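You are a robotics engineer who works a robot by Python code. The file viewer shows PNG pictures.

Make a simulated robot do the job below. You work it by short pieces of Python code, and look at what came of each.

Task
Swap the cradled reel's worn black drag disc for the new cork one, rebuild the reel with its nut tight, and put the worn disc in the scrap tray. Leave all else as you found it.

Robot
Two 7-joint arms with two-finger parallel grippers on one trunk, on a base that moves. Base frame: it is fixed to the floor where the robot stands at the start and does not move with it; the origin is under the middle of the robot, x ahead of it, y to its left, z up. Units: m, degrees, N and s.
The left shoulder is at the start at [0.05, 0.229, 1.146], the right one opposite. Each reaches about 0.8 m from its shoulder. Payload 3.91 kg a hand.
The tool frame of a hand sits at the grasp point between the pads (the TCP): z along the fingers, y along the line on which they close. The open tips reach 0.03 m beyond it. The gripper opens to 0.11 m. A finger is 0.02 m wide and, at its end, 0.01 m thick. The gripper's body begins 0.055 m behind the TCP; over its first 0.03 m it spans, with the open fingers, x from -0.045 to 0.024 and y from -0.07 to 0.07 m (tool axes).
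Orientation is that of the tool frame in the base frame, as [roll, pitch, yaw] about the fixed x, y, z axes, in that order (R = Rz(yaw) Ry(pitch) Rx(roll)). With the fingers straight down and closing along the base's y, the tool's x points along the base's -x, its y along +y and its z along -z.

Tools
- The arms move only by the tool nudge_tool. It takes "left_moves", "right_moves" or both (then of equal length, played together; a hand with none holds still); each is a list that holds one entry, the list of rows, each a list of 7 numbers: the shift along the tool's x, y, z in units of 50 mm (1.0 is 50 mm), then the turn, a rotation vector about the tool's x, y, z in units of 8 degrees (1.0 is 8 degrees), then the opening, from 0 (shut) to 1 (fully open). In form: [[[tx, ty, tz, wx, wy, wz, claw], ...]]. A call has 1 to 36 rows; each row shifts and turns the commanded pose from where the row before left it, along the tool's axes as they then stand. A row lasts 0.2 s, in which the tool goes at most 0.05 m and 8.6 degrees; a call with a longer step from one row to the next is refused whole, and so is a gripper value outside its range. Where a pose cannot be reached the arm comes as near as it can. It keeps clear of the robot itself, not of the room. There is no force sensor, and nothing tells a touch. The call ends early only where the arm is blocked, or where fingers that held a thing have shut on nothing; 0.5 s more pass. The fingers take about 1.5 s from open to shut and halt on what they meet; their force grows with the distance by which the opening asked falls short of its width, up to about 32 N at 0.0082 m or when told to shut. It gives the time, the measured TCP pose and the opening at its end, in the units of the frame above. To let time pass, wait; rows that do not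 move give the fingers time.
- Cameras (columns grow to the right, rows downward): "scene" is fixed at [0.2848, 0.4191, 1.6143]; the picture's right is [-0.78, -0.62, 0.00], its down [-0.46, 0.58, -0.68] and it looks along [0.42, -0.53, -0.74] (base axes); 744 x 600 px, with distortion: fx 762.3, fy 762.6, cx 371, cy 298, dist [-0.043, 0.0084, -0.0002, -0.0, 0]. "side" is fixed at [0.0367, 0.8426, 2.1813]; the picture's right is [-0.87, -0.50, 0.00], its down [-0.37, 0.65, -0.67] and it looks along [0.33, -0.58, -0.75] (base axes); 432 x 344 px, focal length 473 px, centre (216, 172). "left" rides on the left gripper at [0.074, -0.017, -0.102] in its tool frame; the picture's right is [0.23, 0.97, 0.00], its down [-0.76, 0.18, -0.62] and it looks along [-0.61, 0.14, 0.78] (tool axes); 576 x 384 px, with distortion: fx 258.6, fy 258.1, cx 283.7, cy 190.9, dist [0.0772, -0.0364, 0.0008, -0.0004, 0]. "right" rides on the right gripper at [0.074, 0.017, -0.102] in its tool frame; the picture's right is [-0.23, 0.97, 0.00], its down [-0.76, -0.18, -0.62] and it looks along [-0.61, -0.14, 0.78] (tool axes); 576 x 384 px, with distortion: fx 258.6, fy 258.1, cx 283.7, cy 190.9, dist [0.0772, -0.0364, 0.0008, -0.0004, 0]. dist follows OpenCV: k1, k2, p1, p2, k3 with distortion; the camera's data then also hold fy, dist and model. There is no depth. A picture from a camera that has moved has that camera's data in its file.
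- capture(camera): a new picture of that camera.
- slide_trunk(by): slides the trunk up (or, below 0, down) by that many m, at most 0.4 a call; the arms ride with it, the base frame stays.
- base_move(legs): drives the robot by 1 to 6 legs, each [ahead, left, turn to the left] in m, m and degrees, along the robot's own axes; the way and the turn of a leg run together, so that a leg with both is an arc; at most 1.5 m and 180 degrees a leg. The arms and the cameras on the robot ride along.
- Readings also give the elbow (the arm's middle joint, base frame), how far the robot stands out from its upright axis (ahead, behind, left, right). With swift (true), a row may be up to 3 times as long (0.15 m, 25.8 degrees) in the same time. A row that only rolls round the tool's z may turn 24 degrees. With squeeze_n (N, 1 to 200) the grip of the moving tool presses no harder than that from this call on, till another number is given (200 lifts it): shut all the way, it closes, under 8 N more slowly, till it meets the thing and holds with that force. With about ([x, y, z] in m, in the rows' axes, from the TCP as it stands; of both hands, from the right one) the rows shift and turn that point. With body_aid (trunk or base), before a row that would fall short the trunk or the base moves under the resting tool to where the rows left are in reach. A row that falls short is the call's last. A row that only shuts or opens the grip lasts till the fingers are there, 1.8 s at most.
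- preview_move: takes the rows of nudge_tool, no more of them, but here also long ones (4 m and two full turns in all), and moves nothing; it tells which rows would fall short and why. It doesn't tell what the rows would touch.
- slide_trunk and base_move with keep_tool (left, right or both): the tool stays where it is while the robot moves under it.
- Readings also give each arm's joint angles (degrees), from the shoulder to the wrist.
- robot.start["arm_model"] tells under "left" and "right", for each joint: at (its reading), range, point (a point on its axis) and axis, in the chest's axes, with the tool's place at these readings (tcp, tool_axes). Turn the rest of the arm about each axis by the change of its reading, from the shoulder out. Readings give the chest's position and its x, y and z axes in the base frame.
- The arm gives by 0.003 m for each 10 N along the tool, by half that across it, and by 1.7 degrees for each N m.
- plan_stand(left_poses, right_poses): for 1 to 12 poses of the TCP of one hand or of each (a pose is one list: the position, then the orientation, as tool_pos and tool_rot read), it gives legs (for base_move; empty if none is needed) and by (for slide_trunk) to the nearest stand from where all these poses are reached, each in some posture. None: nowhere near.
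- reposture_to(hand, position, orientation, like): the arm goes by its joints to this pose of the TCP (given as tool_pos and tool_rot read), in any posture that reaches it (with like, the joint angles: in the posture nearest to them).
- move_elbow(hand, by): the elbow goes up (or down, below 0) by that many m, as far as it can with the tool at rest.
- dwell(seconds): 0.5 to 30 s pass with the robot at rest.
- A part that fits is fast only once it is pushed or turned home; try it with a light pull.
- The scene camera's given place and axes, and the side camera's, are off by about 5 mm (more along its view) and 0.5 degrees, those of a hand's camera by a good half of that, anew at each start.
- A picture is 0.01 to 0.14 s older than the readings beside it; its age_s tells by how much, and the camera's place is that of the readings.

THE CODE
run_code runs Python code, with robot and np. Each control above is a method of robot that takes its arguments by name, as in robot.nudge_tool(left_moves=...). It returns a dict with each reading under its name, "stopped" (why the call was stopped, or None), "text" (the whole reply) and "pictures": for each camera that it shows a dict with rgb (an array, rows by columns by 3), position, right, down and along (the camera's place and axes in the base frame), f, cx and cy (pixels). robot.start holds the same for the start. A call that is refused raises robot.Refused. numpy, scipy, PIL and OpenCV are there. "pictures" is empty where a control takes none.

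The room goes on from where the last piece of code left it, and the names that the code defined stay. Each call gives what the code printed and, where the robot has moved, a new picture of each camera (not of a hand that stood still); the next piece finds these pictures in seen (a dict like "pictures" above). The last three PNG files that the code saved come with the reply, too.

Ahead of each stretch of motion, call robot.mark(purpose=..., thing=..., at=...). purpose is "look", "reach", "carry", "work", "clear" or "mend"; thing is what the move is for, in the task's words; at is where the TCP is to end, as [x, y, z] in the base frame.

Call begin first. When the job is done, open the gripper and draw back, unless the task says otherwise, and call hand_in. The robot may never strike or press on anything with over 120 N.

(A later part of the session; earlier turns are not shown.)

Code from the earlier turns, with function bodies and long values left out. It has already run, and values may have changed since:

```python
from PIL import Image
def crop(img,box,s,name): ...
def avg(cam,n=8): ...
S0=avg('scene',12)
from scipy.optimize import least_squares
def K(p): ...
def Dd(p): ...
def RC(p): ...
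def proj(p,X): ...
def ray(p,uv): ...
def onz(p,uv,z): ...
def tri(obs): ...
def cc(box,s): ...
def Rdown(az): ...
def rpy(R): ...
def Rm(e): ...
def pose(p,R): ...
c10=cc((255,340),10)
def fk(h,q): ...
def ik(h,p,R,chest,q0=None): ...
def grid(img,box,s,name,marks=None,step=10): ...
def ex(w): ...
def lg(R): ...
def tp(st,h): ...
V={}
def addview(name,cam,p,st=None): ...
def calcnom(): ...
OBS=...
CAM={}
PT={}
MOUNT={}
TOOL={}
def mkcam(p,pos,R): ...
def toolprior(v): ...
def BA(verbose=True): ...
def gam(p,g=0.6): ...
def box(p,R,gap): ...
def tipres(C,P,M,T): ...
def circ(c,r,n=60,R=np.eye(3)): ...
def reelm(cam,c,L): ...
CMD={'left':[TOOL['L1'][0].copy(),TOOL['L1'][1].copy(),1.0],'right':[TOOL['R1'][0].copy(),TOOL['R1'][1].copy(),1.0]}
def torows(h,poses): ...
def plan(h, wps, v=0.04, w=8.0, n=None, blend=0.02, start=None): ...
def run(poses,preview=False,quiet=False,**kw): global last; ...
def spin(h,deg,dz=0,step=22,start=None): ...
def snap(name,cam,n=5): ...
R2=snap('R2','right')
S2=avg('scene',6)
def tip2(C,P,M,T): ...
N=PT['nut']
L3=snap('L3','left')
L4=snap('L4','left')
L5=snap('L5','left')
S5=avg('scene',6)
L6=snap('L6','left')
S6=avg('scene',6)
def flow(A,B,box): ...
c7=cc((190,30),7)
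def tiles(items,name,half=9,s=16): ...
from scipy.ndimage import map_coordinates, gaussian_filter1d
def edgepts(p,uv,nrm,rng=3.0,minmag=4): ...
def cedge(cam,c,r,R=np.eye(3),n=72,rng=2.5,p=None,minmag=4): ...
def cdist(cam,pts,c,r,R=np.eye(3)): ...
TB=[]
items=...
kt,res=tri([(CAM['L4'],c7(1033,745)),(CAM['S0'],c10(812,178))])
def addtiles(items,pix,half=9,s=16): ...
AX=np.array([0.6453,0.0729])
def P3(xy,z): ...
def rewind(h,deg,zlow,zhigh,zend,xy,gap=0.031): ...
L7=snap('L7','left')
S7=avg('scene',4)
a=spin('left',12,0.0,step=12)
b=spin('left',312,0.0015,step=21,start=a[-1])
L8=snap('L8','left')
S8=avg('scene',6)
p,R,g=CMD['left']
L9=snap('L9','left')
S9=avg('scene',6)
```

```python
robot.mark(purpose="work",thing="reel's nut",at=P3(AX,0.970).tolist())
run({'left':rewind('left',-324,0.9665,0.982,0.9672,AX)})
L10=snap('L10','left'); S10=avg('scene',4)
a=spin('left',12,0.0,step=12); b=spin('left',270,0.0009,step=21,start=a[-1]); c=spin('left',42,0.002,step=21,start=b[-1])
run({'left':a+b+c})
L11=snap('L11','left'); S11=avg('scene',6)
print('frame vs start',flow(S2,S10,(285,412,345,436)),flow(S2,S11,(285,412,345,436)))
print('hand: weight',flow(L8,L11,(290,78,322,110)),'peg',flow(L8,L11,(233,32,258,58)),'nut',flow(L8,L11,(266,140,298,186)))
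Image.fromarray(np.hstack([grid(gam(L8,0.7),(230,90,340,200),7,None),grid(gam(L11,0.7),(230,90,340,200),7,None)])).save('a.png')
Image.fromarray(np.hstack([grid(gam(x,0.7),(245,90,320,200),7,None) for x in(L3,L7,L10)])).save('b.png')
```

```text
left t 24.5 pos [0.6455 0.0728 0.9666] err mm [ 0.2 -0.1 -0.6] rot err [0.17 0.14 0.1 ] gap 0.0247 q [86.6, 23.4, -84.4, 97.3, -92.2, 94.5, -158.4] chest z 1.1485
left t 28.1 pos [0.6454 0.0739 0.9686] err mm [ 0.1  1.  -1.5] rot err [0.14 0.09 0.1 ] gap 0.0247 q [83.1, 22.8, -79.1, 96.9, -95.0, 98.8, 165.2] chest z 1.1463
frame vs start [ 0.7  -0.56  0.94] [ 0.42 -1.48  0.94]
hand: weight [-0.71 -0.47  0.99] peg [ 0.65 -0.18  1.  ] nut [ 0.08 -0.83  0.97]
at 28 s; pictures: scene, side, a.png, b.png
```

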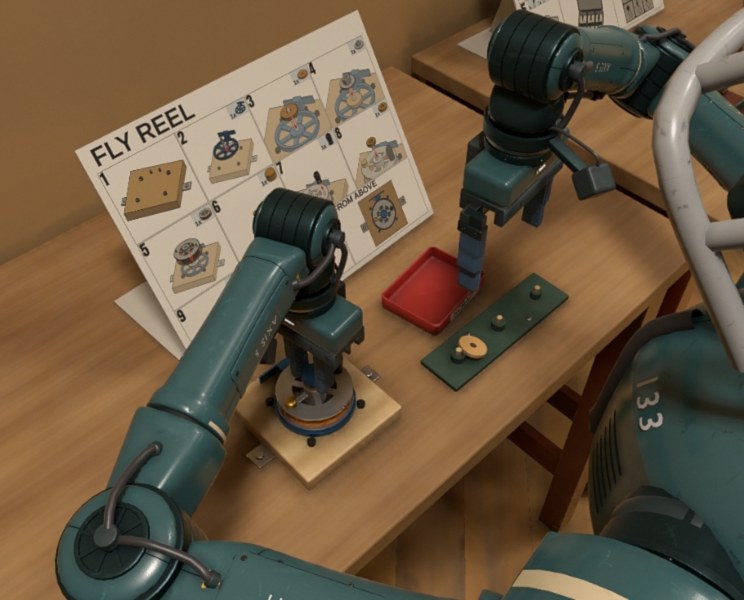

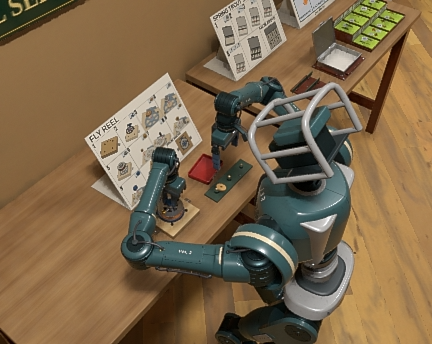

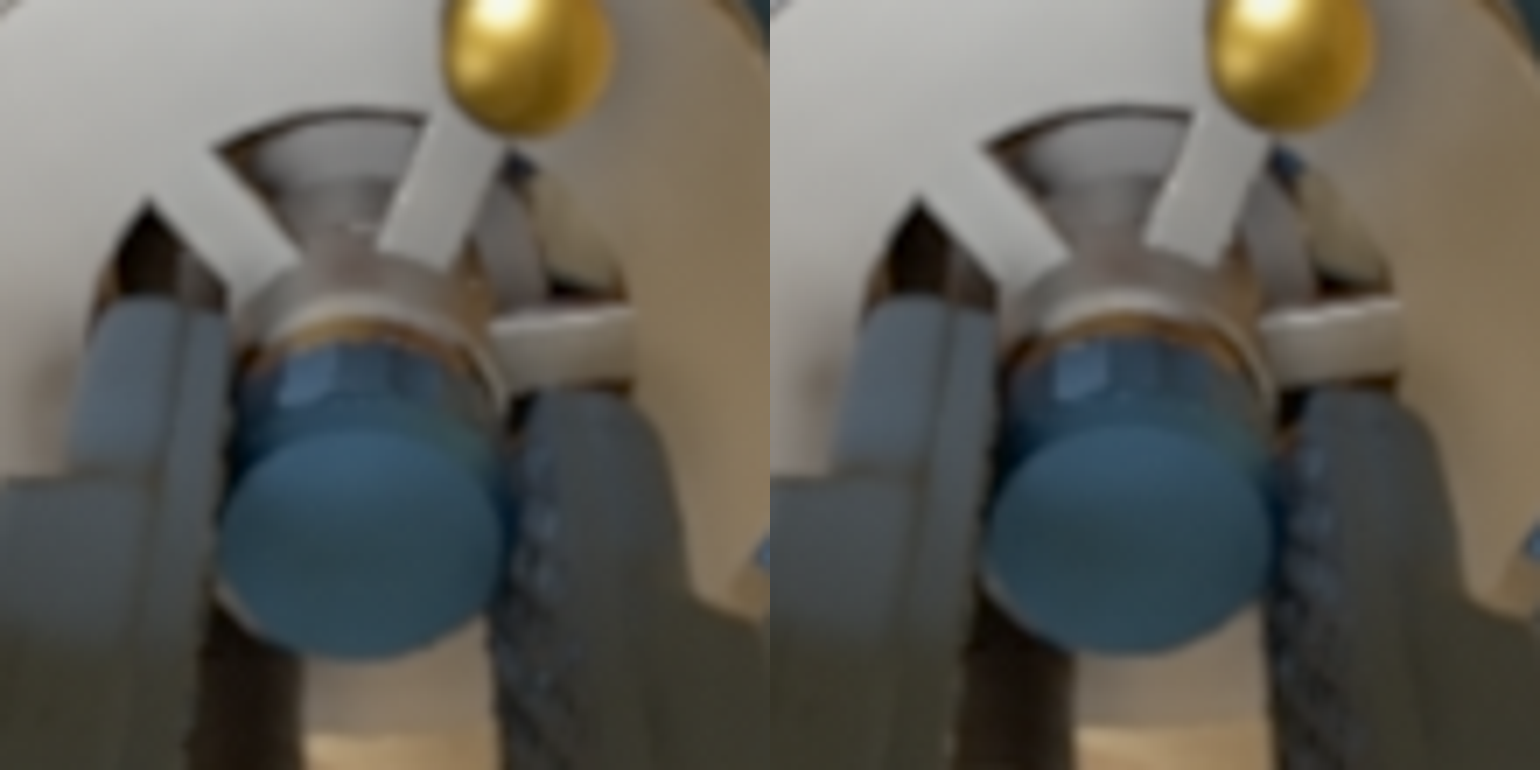

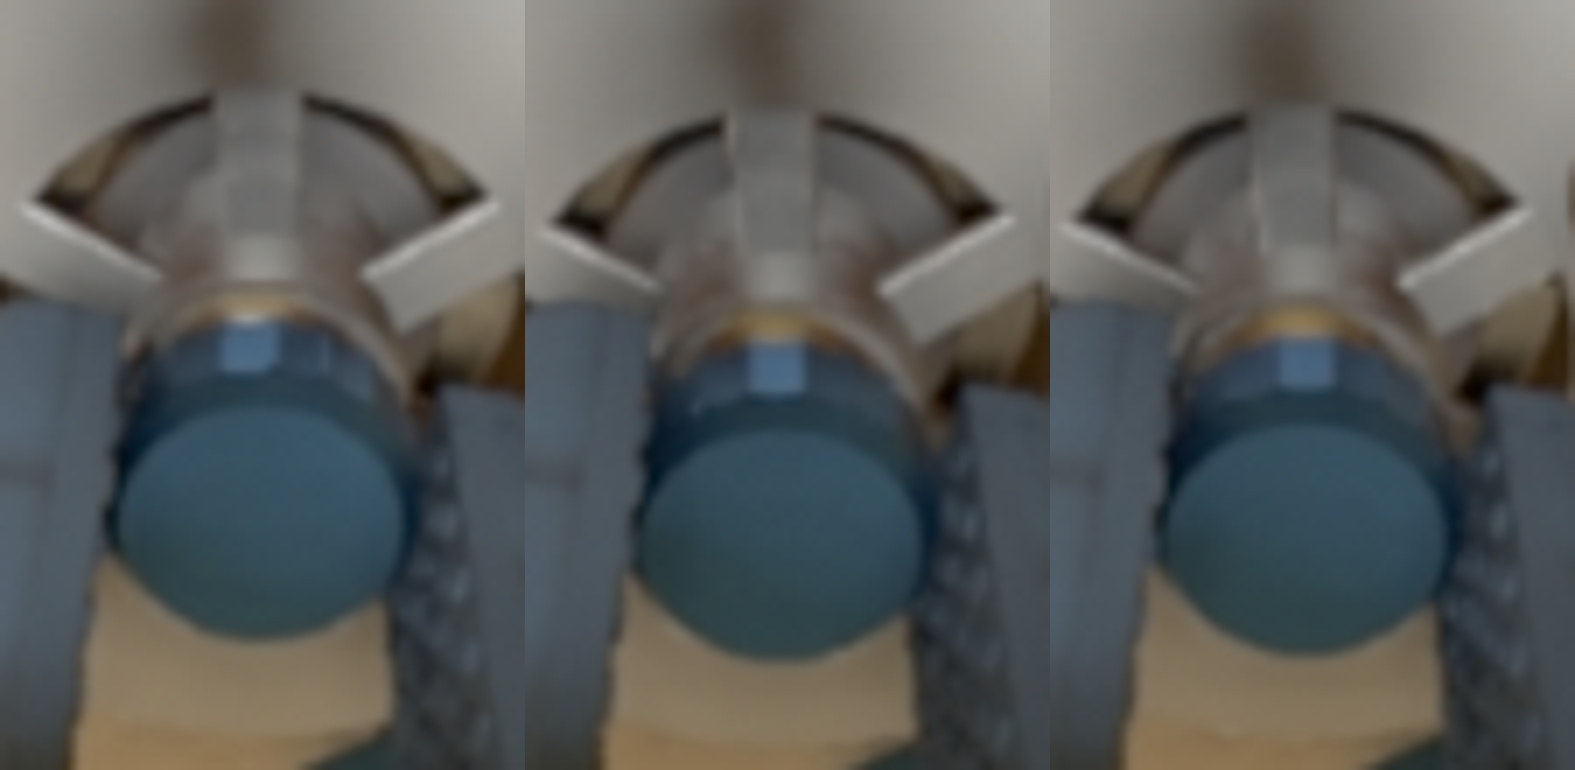

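```python
R11=snap('R11','right',8)
print('R pegs',flow(R2,R11,(403,98,416,110)),flow(R2,R11,(471,92,486,103)),'ring',flow(R2,R11,(420,90,465,100)),'spoke',flow(R2,R11,(440,116,466,128)))
print('S ring',flow(S2,S11,(285,430,340,440)),'weight',flow(S2,S11,(280,393,299,413)),'foot',flow(S2,S11,(256,366,276,388)))
Image.fromarray(np.hstack([grid(gam(x,0.7),(255,350,370,455),7,None) for x in(S2,S11)])).save('a.png')
Image.fromarray(np.hstack([grid(gam(x,0.7),(395,80,500,170),7,None) for x in(R2,R11)])).save('b.png')
# circle fits in the tool frame
def toolcam(h,p):
    F=np.diag([1,-1,-1.]); return mkcam(p,F@MOUNT[h][0],F@MOUNT[h][1])   # frame: x=tool x, z up
def fitc(cam,c,r,sel=None,free='xy',rng=2.5,it=2,R=np.eye(3),minmag=4):
    x=np.r_[c,r].astype(float); idx=['xyzr'.index(a) for a in free]
    for k in range(it):
        e,ok=cedge(cam,x[:3],x[3],R=R,rng=rng if k==0 else min(rng,1.4),minmag=minmag)
        if sel is not None: ok&=sel(np.arange(72)*5.,e)
        def f(y):
            z=x.copy(); z[idx]=y; return cdist(cam,e[ok],z[:3],z[3],R)
        s=least_squares(f,x[idx],x_scale=.001,loss='cauchy',f_scale=0.3); x[idx]=s.x
    return x,e[ok],np.median(np.abs(s.fun))
ims=[]
for n in('L3','L5','L6','L7','L8','L9','L10','L11'):
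    cam=toolcam('left',V[n]['pic'])
    sp,e1,r1=fitc(cam,[-0.0005,0,-0.0455],0.043,free='xyz',sel=lambda a,e:((a>50)&(a<115))|((a>245)&(a<310))|((e[:,0]>262)&(e[:,0]<297)&(e[:,1]>180)),rng=3,minmag=2)
    nu,e2,r2=fitc(cam,[sp[0],sp[1],sp[2]+0.0245],0.0125,free='yz',sel=lambda a,e:(e[:,1]>172)&(e[:,0]>274)&(e[:,0]<298),rng=3)
    print(n,(sp*1000).round(1),round(r1,2),'nut-spool',round((nu[2]-sp[2])*1000,2),round(r2,2))
    if n in('L3','L11'): ims.append(grid(gam(cam,0.7),(200,50,365,210),5,None,[e1,e2]))
Image.fromarray(np.hstack(ims)).save('c.png')
```

```text
R pegs [ 0.13 -0.04  1.  ] [ 0.19 -0.12  1.  ] ring [-0.35  0.83  1.  ] spoke [-1.31  0.81  0.86]
S ring [ 0.38 -1.3   0.98] weight [ 1.04 -1.07  0.97] foot [-0.22 -0.23  0.99]
L3 [  0.9  -0.2 -44.4  43. ] 0.22 nut-spool 24.96 0.07
L5 [  0.1  -0.  -45.   43. ] 0.16 nut-spool 25.95 0.14
L6 [  0.2   0.  -45.   43. ] 0.11 nut-spool 26.08 0.14
L7 [ -0.8  -0.1 -44.9  43. ] 0.16 nut-spool 26.1 0.12
L8 [ -0.3   0.2 -45.7  43. ] 0.19 nut-spool 27.51 0.07
L9 [ -0.2   0.2 -45.8  43. ] 0.15 nut-spool 27.75 0.07
L10 [ -1.8  -0.1 -47.1  43. ] 0.21 nut-spool 26.2 0.12
L11 [ -0.9   0.1 -47.6  43. ] 0.12 nut-spool 49.76 0.32
at 28 s; pictures: a.png, b.png, c.png
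```

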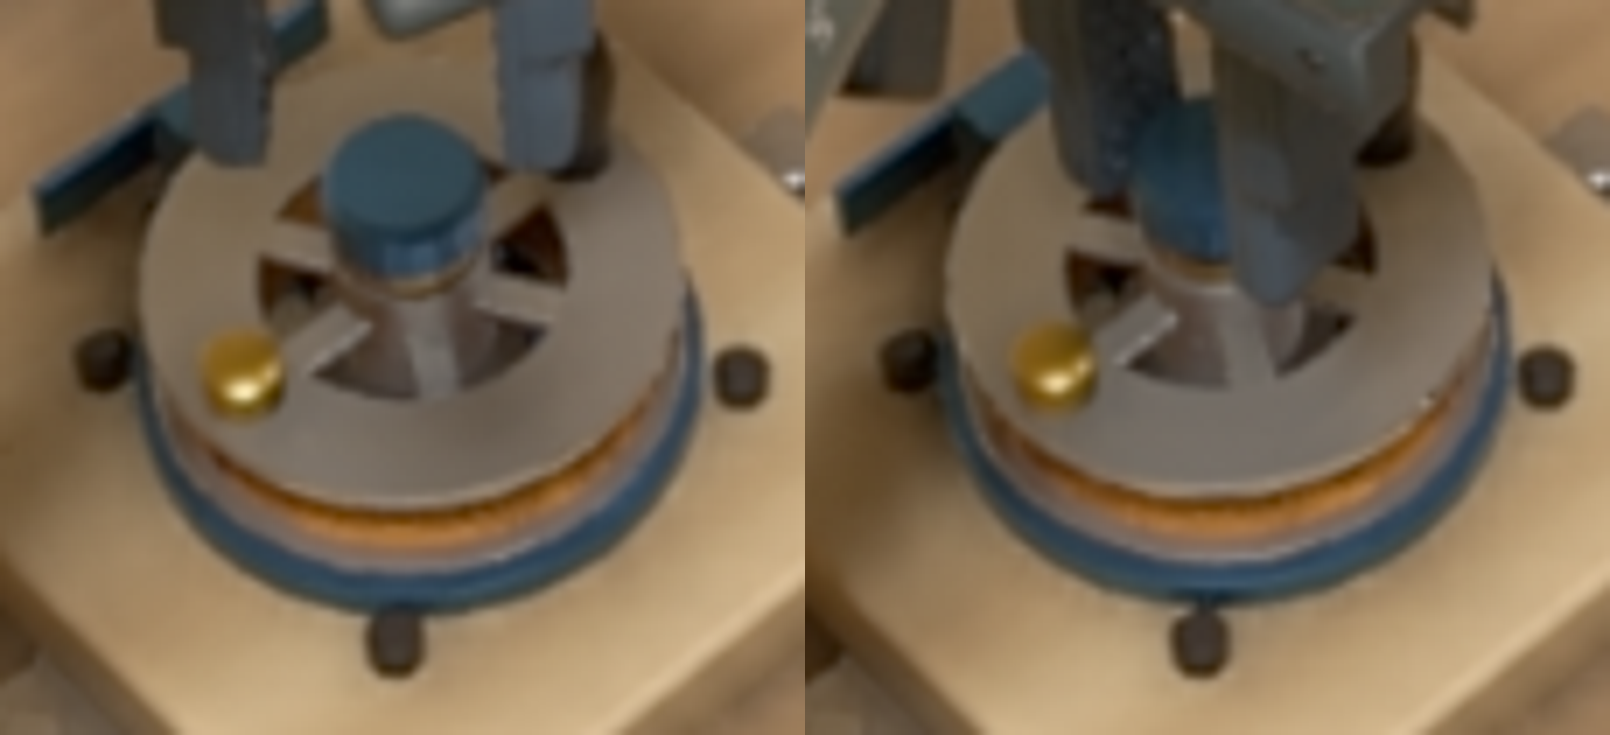

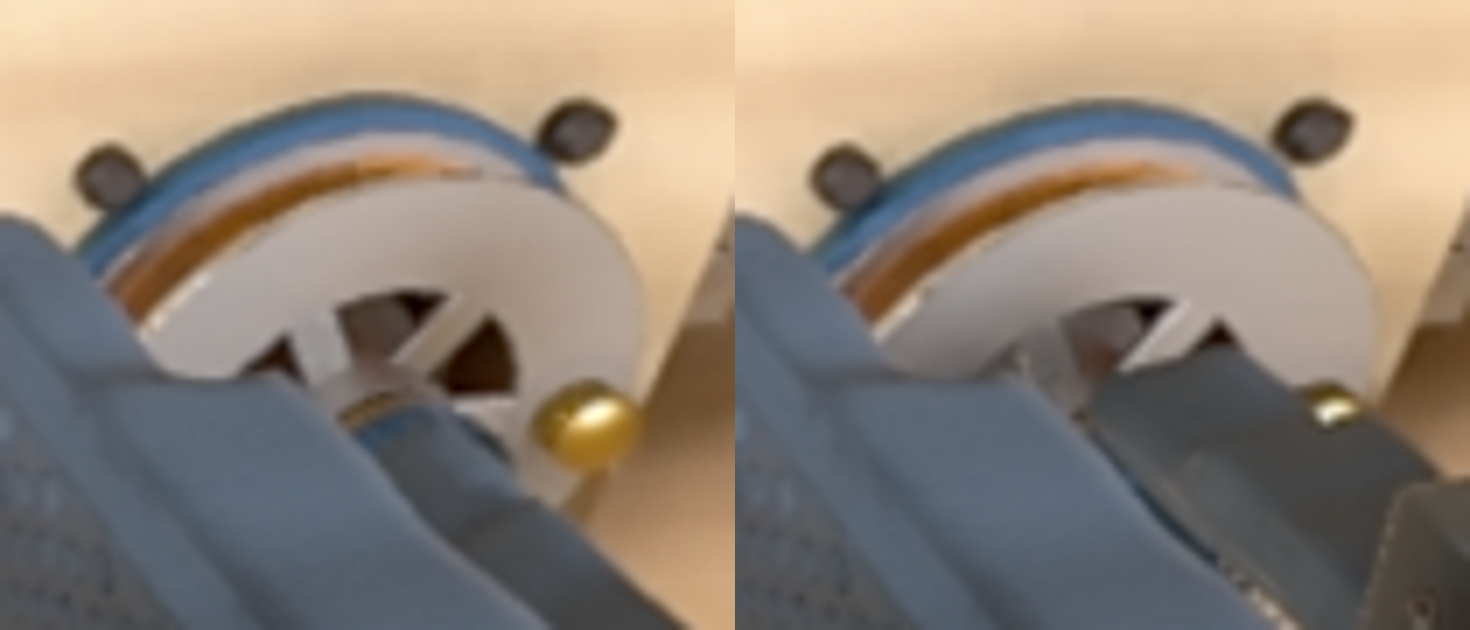

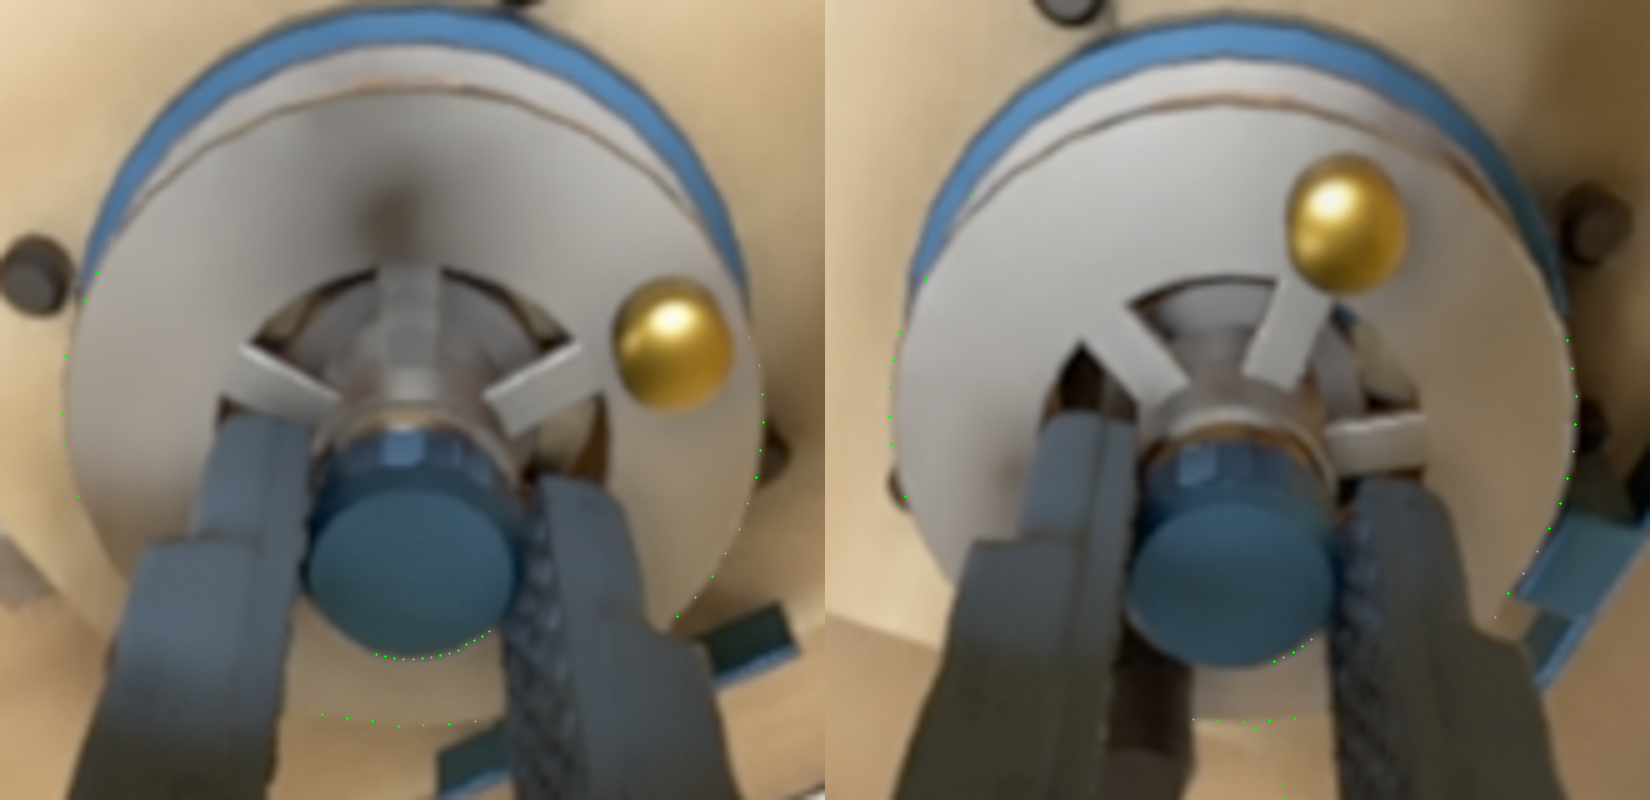

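```python
p,R,g=CMD['left']
robot.mark(purpose="work",thing="reel's nut",at=(p+[-0.0003,0.001,0.003]).tolist())
run({'left':[(p+[-0.0003,0.001,0.0005],R,g),(p+[-0.0003,0.001,0.003],R,g)]})
L12=snap('L12','left'); S12=avg('scene',6)
print('S ring',flow(S2,S12,(285,430,340,440)),'weight',flow(S2,S12,(280,393,299,413)),'foot',flow(S2,S12,(256,366,276,388)))
print('hand: weight',flow(L11,L12,(290,78,322,110)),'peg',flow(L11,L12,(233,32,258,58)),'nut',flow(L11,L12,(266,140,298,186)))
Image.fromarray(np.hstack([grid(gam(L11,0.7),(230,90,340,200),7,None),grid(gam(L12,0.7),(230,90,340,200),7,None)])).save('a.png')
Image.fromarray(np.hstack([grid(gam(x,0.7),(255,350,370,455),7,None) for x in(S2,S12)])).save('b.png')
```

```text
left t 28.8 pos [0.645  0.0735 0.9717] err mm [-0.  -0.4 -1.4] rot err [ 0.04  0.19 -0.1 ] gap 0.0247 q [83.4, 22.8, -78.9, 96.9, -94.8, 99.0, 165.1] chest z 1.1464
S ring [ 0.23 -2.4   0.96] weight [ 0.66 -2.41  0.97] foot [-0.65 -1.69  0.99]
hand: weight [0.26 0.11 1.  ] peg [ 0.38 -0.79  1.  ] nut [-0.06  0.03  1.  ]
at 29 s; pictures: scene, side, a.png, b.png
```

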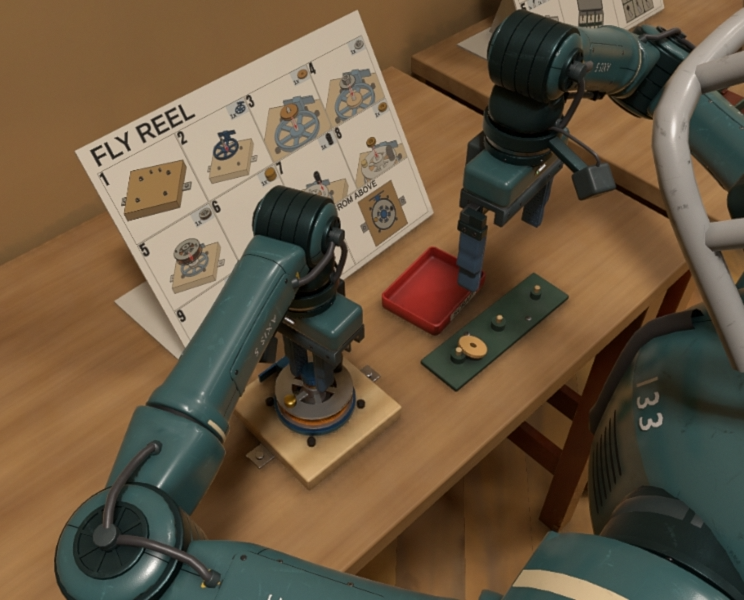

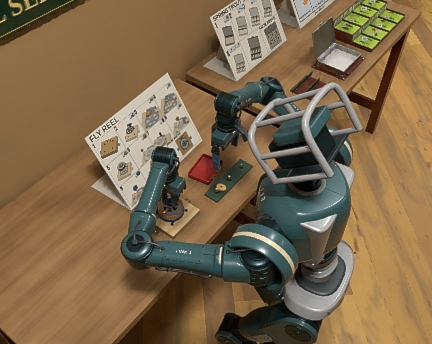

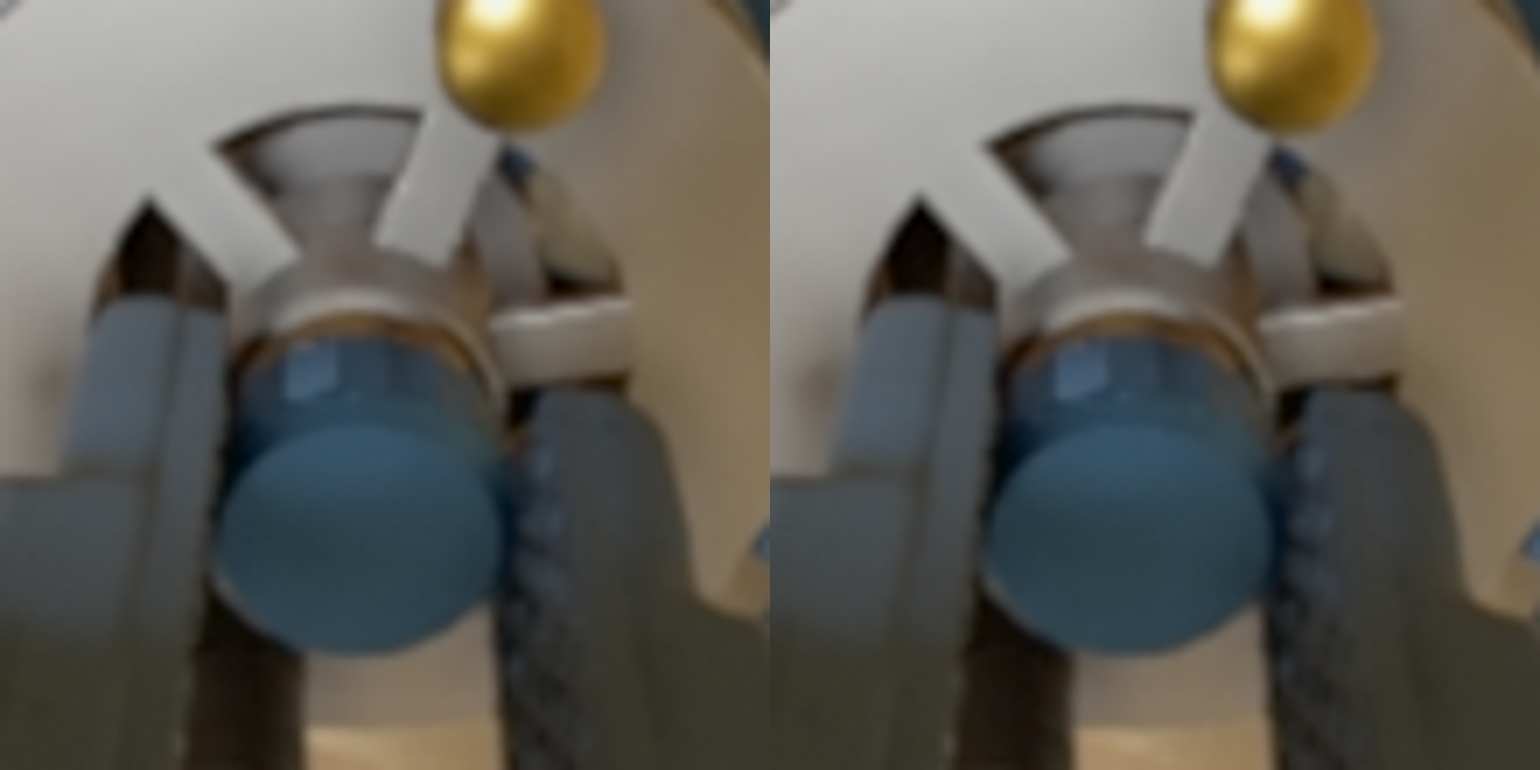

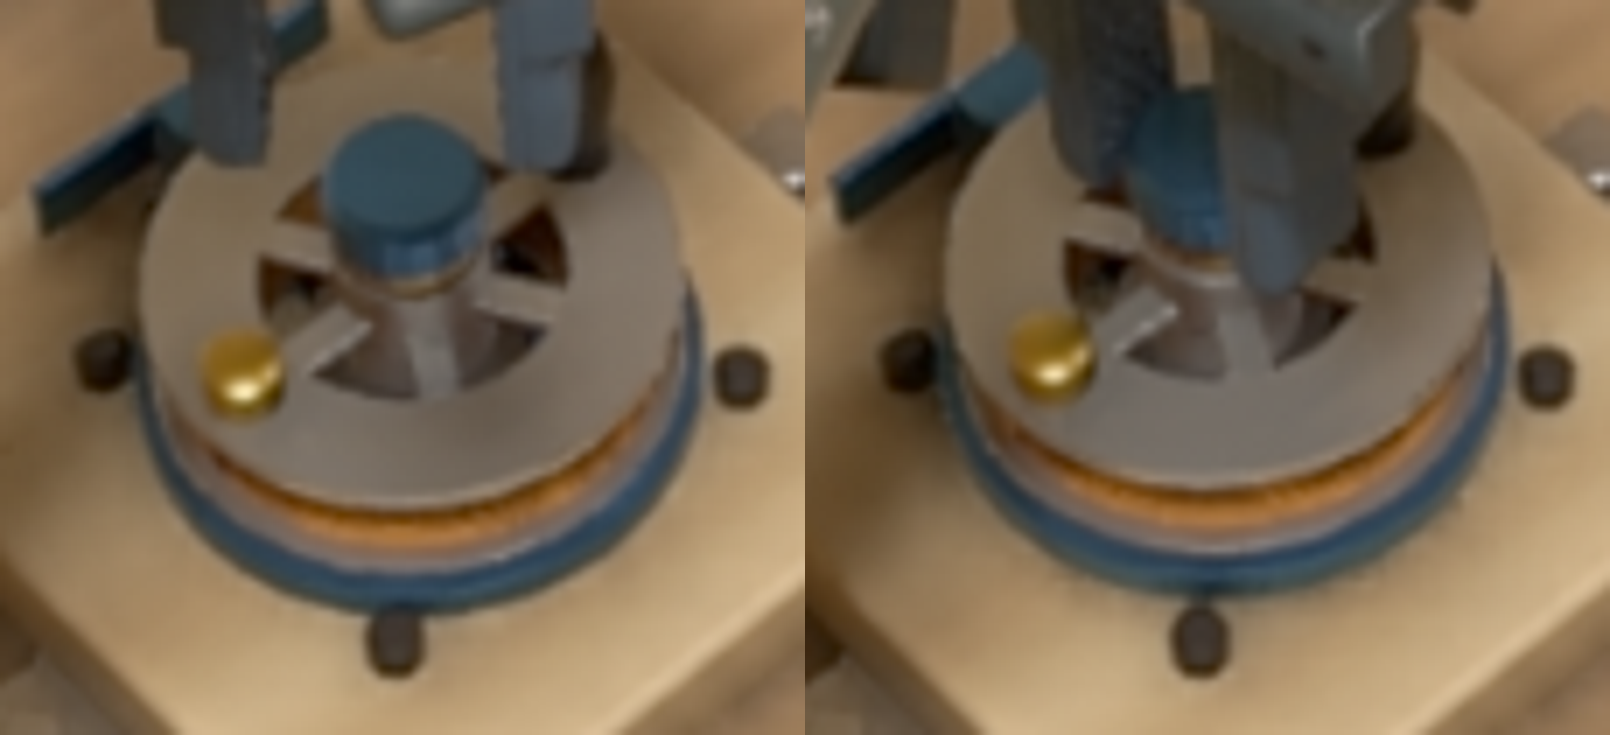

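```python
Image.fromarray(np.vstack([np.hstack([grid(gam(x,0.6),(295,358,335,402),10,None) for x in row]) for row in((S2,S7,S10,S0),(S5,S8,S11,S12))])).save('a.png')
def blue(p): 
    f=p['f32']; return (f[...,2]-f[...,0])/(f.sum(2)/3+5)
for n,x in dict(S2=S2,S5=S5,S6=S6,S7=S7,S8=S8,S9=S9,S10=S10,S11=S11,S12=S12).items():
    b=blue(x)[384:394,309:313].mean(1); i=np.argmax(b<0.1); yb=384+i-1+(b[i-1]-0.1)/(b[i-1]-b[i])
    fr=flow(S2,x,(285,430,340,440)); fo=flow(S2,x,(256,366,276,388)); w=flow(S2,x,(280,393,299,413))
    print(n,'nut bottom',round(yb,2),'ring',fr[:2],'foot',fo[:2],'weight',w[:2],'rel',round(yb-(fr[1]+fo[1])/2,2),round(yb-w[1],2))
for n,x in dict(L6=L6,L8=L8,L9=L9,L11=L11,L12=L12).items():
    print(n,'nut',flow(L5,x,(266,140,298,186)),'weight',flow(L5,x,(290,78,322,110)),'foot',flow(L5,x,(345,150,366,176)),'knob',flow(L5,x,(258,196,278,220)),'far rim',flow(L5,x,(270,188,298,202)),'spokes',flow(L5,x,(252,102,322,130)))
Image.fromarray(np.vstack([np.hstack([grid(gam(x,0.7),(200,40,400,225),4,None) for x in row]) for row in((L5,L8),(L11,L12))])).save('b.png')
```

```text
S2 nut bottom 388.67 ring [0. 0.] foot [0. 0.] weight [0. 0.] rel 388.67 388.67
S5 nut bottom 387.11 ring [-0.28 -0.86] foot [-1.17  0.36] weight [-0.29 -0.71] rel 387.36 387.82
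S6 nut bottom 386.01 ring [-0.33 -1.56] foot [-1.28 -0.76] weight [-0.66 -1.61] rel 387.17 387.62
S7 nut bottom 387.39 ring [-0.22 -0.8 ] foot [-0.76 -0.26] weight [-0.24 -0.5 ] rel 387.92 387.89
S8 nut bottom 386.06 ring [ 0.41 -1.12] foot [-0.34  0.11] weight [ 0.74 -0.87] rel 386.56 386.93
S9 nut bottom 386.09 ring [ 0.24 -1.29] foot [-0.76  0.17] weight [ 0.6  -1.21] rel 386.65 387.3
S10 nut bottom 386.68 ring [ 0.57 -0.6 ] foot [0.38 0.22] weight [1.43 0.03] rel 386.87 386.65
S11 nut bottom 385.68 ring [ 0.38 -1.3 ] foot [-0.22 -0.23] weight [ 1.04 -1.07] rel 386.45 386.75
S12 nut bottom 384.58 ring [ 0.23 -2.4 ] foot [-0.65 -1.69] weight [ 0.66 -2.41] rel 386.62 386.99
L6 nut [-0.17  0.04  0.98] weight [0.37 0.17 1.  ] foot [-0.16  0.23  1.  ] knob [-0.32 -0.16  1.  ] far rim [-0.23 -0.22  0.99] spokes [ 0.21 -0.02  1.  ]
L8 nut [-0.18  1.3   0.97] weight [-0.68  0.89  1.  ] foot [-0.8   0.13  0.99] knob [-0.11 -0.03  1.  ] far rim [-0.17 -0.22  1.  ] spokes [-0.42  0.7   0.99]
L9 nut [-0.14  1.19  0.97] weight [-0.53  0.96  1.  ] foot [-0.75  0.22  1.  ] knob [-0.23 -0.12  1.  ] far rim [-0.31 -0.56  1.  ] spokes [-0.33  0.68  0.99]
L11 nut [-0.14  0.43  0.96] weight [-1.42  0.43  0.99] foot [-1.14 -1.26  1.  ] knob [ 0.08 -1.45  1.  ] far rim [ 0.07 -1.3   0.99] spokes [-0.64  0.2   0.98]
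L12 nut [-0.2   0.44  0.96] weight [-1.17  0.5   0.99] foot [-1.24 -0.87  1.  ] knob [-0.19 -1.55  1.  ] far rim [-0.12 -1.22  0.99] spokes [-0.5   0.14  0.98]
at 29 s; pictures: a.png, b.png
```

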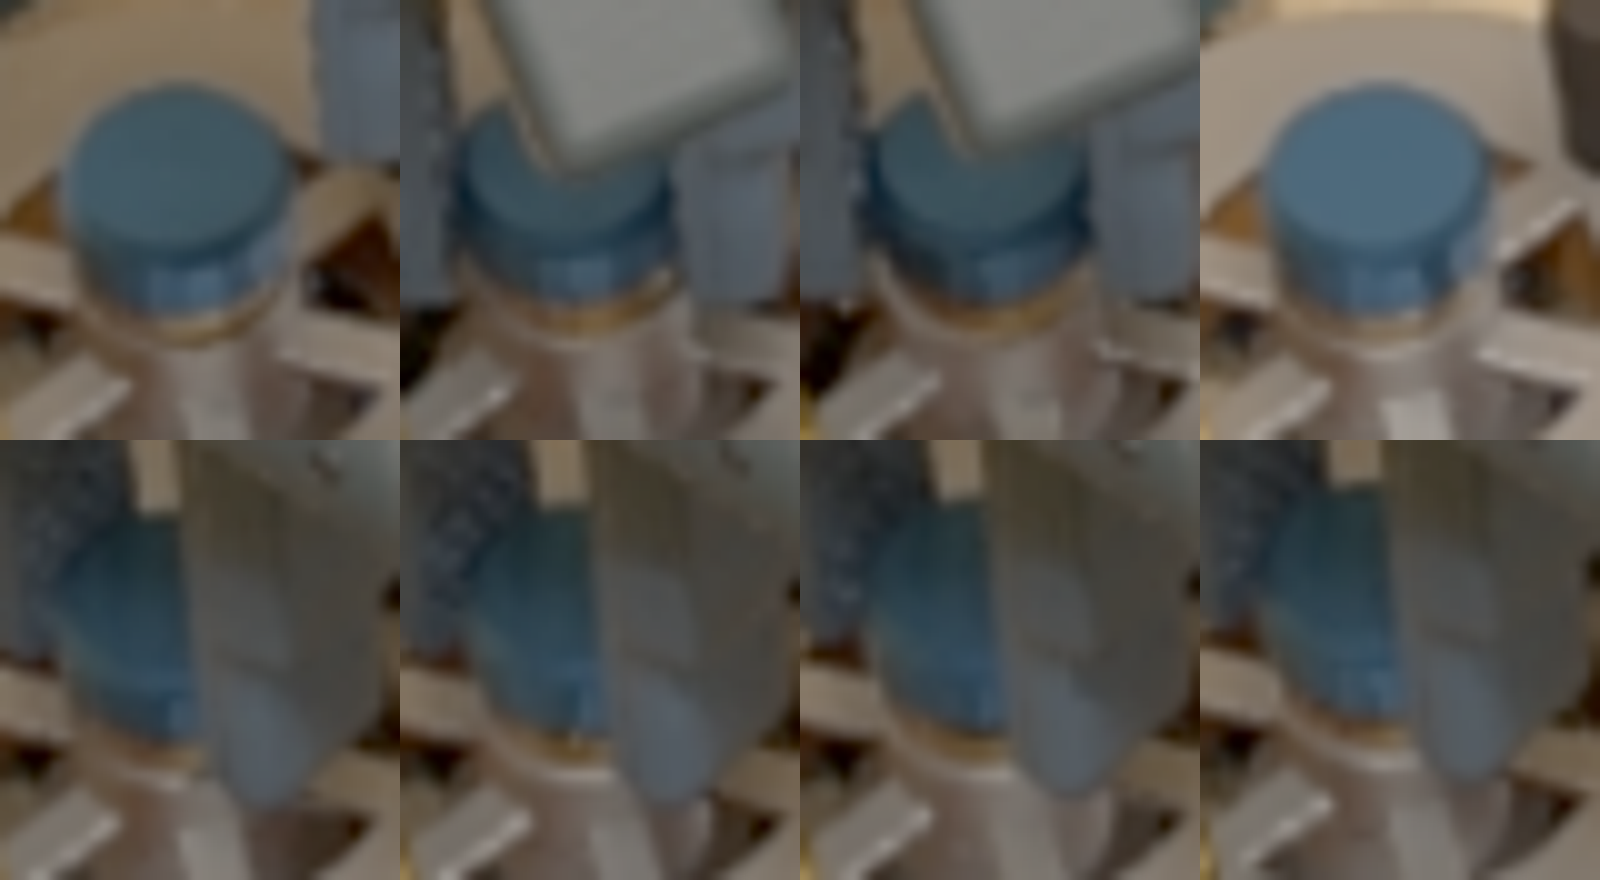

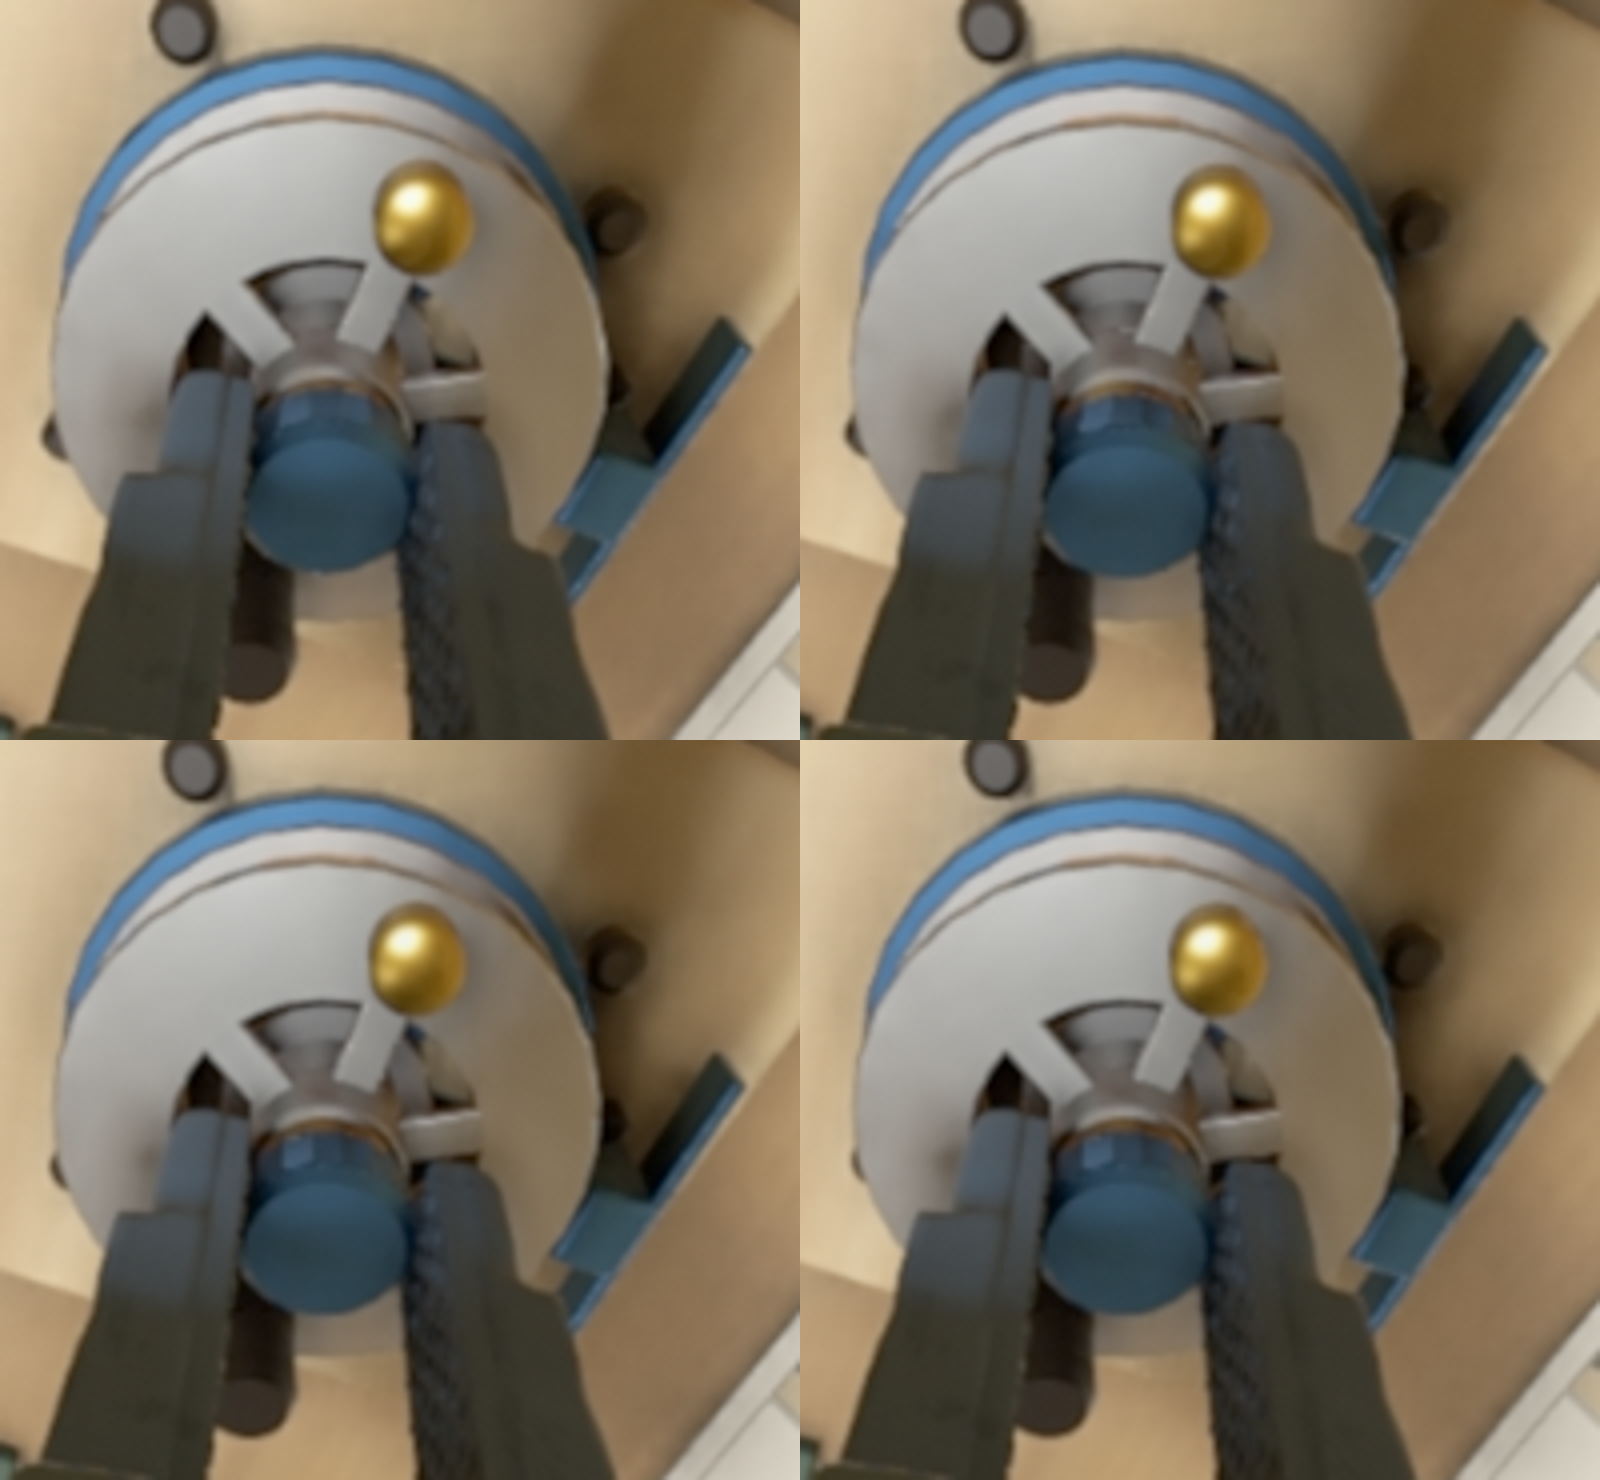

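```python
AX=np.array([0.6452,0.0733])
robot.mark(purpose="work",thing="reel's nut",at=P3(AX,0.973).tolist())
p,R,g=CMD['left']
ps=rewind('left',-324,0.9678,0.983,0.968,AX)
run({'left':[(P3(p,0.970),R,g)]+ps})
L13=snap('L13','left'); S13=avg('scene',4)
a=spin('left',24,0.0015,step=12); b=spin('left',156,0.002,step=20,start=a[-1])
run({'left':a+b})
L14=snap('L14','left'); S14=avg('scene',6)
def stat(x):
    b=blue(x)[378:394,309:313].mean(1); i=np.argmax(b<0.1); yb=378+i-1+(b[i-1]-0.1)/(b[i-1]-b[i])
    fr=flow(S2,x,(285,430,340,440)); fo=flow(S2,x,(256,366,276,388)); w=flow(S2,x,(280,393,299,413))
    print('nut bottom',round(yb,2),'ring',fr,'foot',fo,'weight',w,'rel',round(yb-(fr[1]+fo[1])/2,2),round(yb-w[1],2))
stat(S13);stat(S14)
Image.fromarray(np.hstack([grid(gam(x,0.7),(255,350,370,455),7,None) for x in(S13,S14)])).save('b.png')
Image.fromarray(np.hstack([grid(gam(x,0.7),(230,90,340,200),7,None) for x in (L4,L14)])).save('a.png')
```

```text
left t 33.7 pos [0.6453 0.0723 0.9681] err mm [ 0.1 -1.   0.1] rot err [ 0.05 -0.21 -0.1 ] gap 0.025 q [85.7, 23.4, -82.6, 97.2, -93.1, 95.8, -158.6] chest z 1.1464
left t 36.1 pos [0.6458 0.073  0.9707] err mm [ 0.6 -0.3 -0.8] rot err [-0.01 -0.13  0.1 ] gap 0.025 q [84.7, 23.0, -80.6, 97.2, -93.9, 97.7, 21.6] chest z 1.1446
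nut bottom 386.49 ring [-0.11 -0.8   0.99] foot [-0.66 -0.06  1.  ] weight [ 0.31 -0.46  0.92] rel 386.92 386.95
nut bottom 387.18 ring [-0.58  0.35  0.99] foot [-0.42 -0.28  0.99] weight [-1.28  0.19  0.92] rel 387.14 386.99
at 36 s; pictures: scene, left, side, b.png, a.png
```

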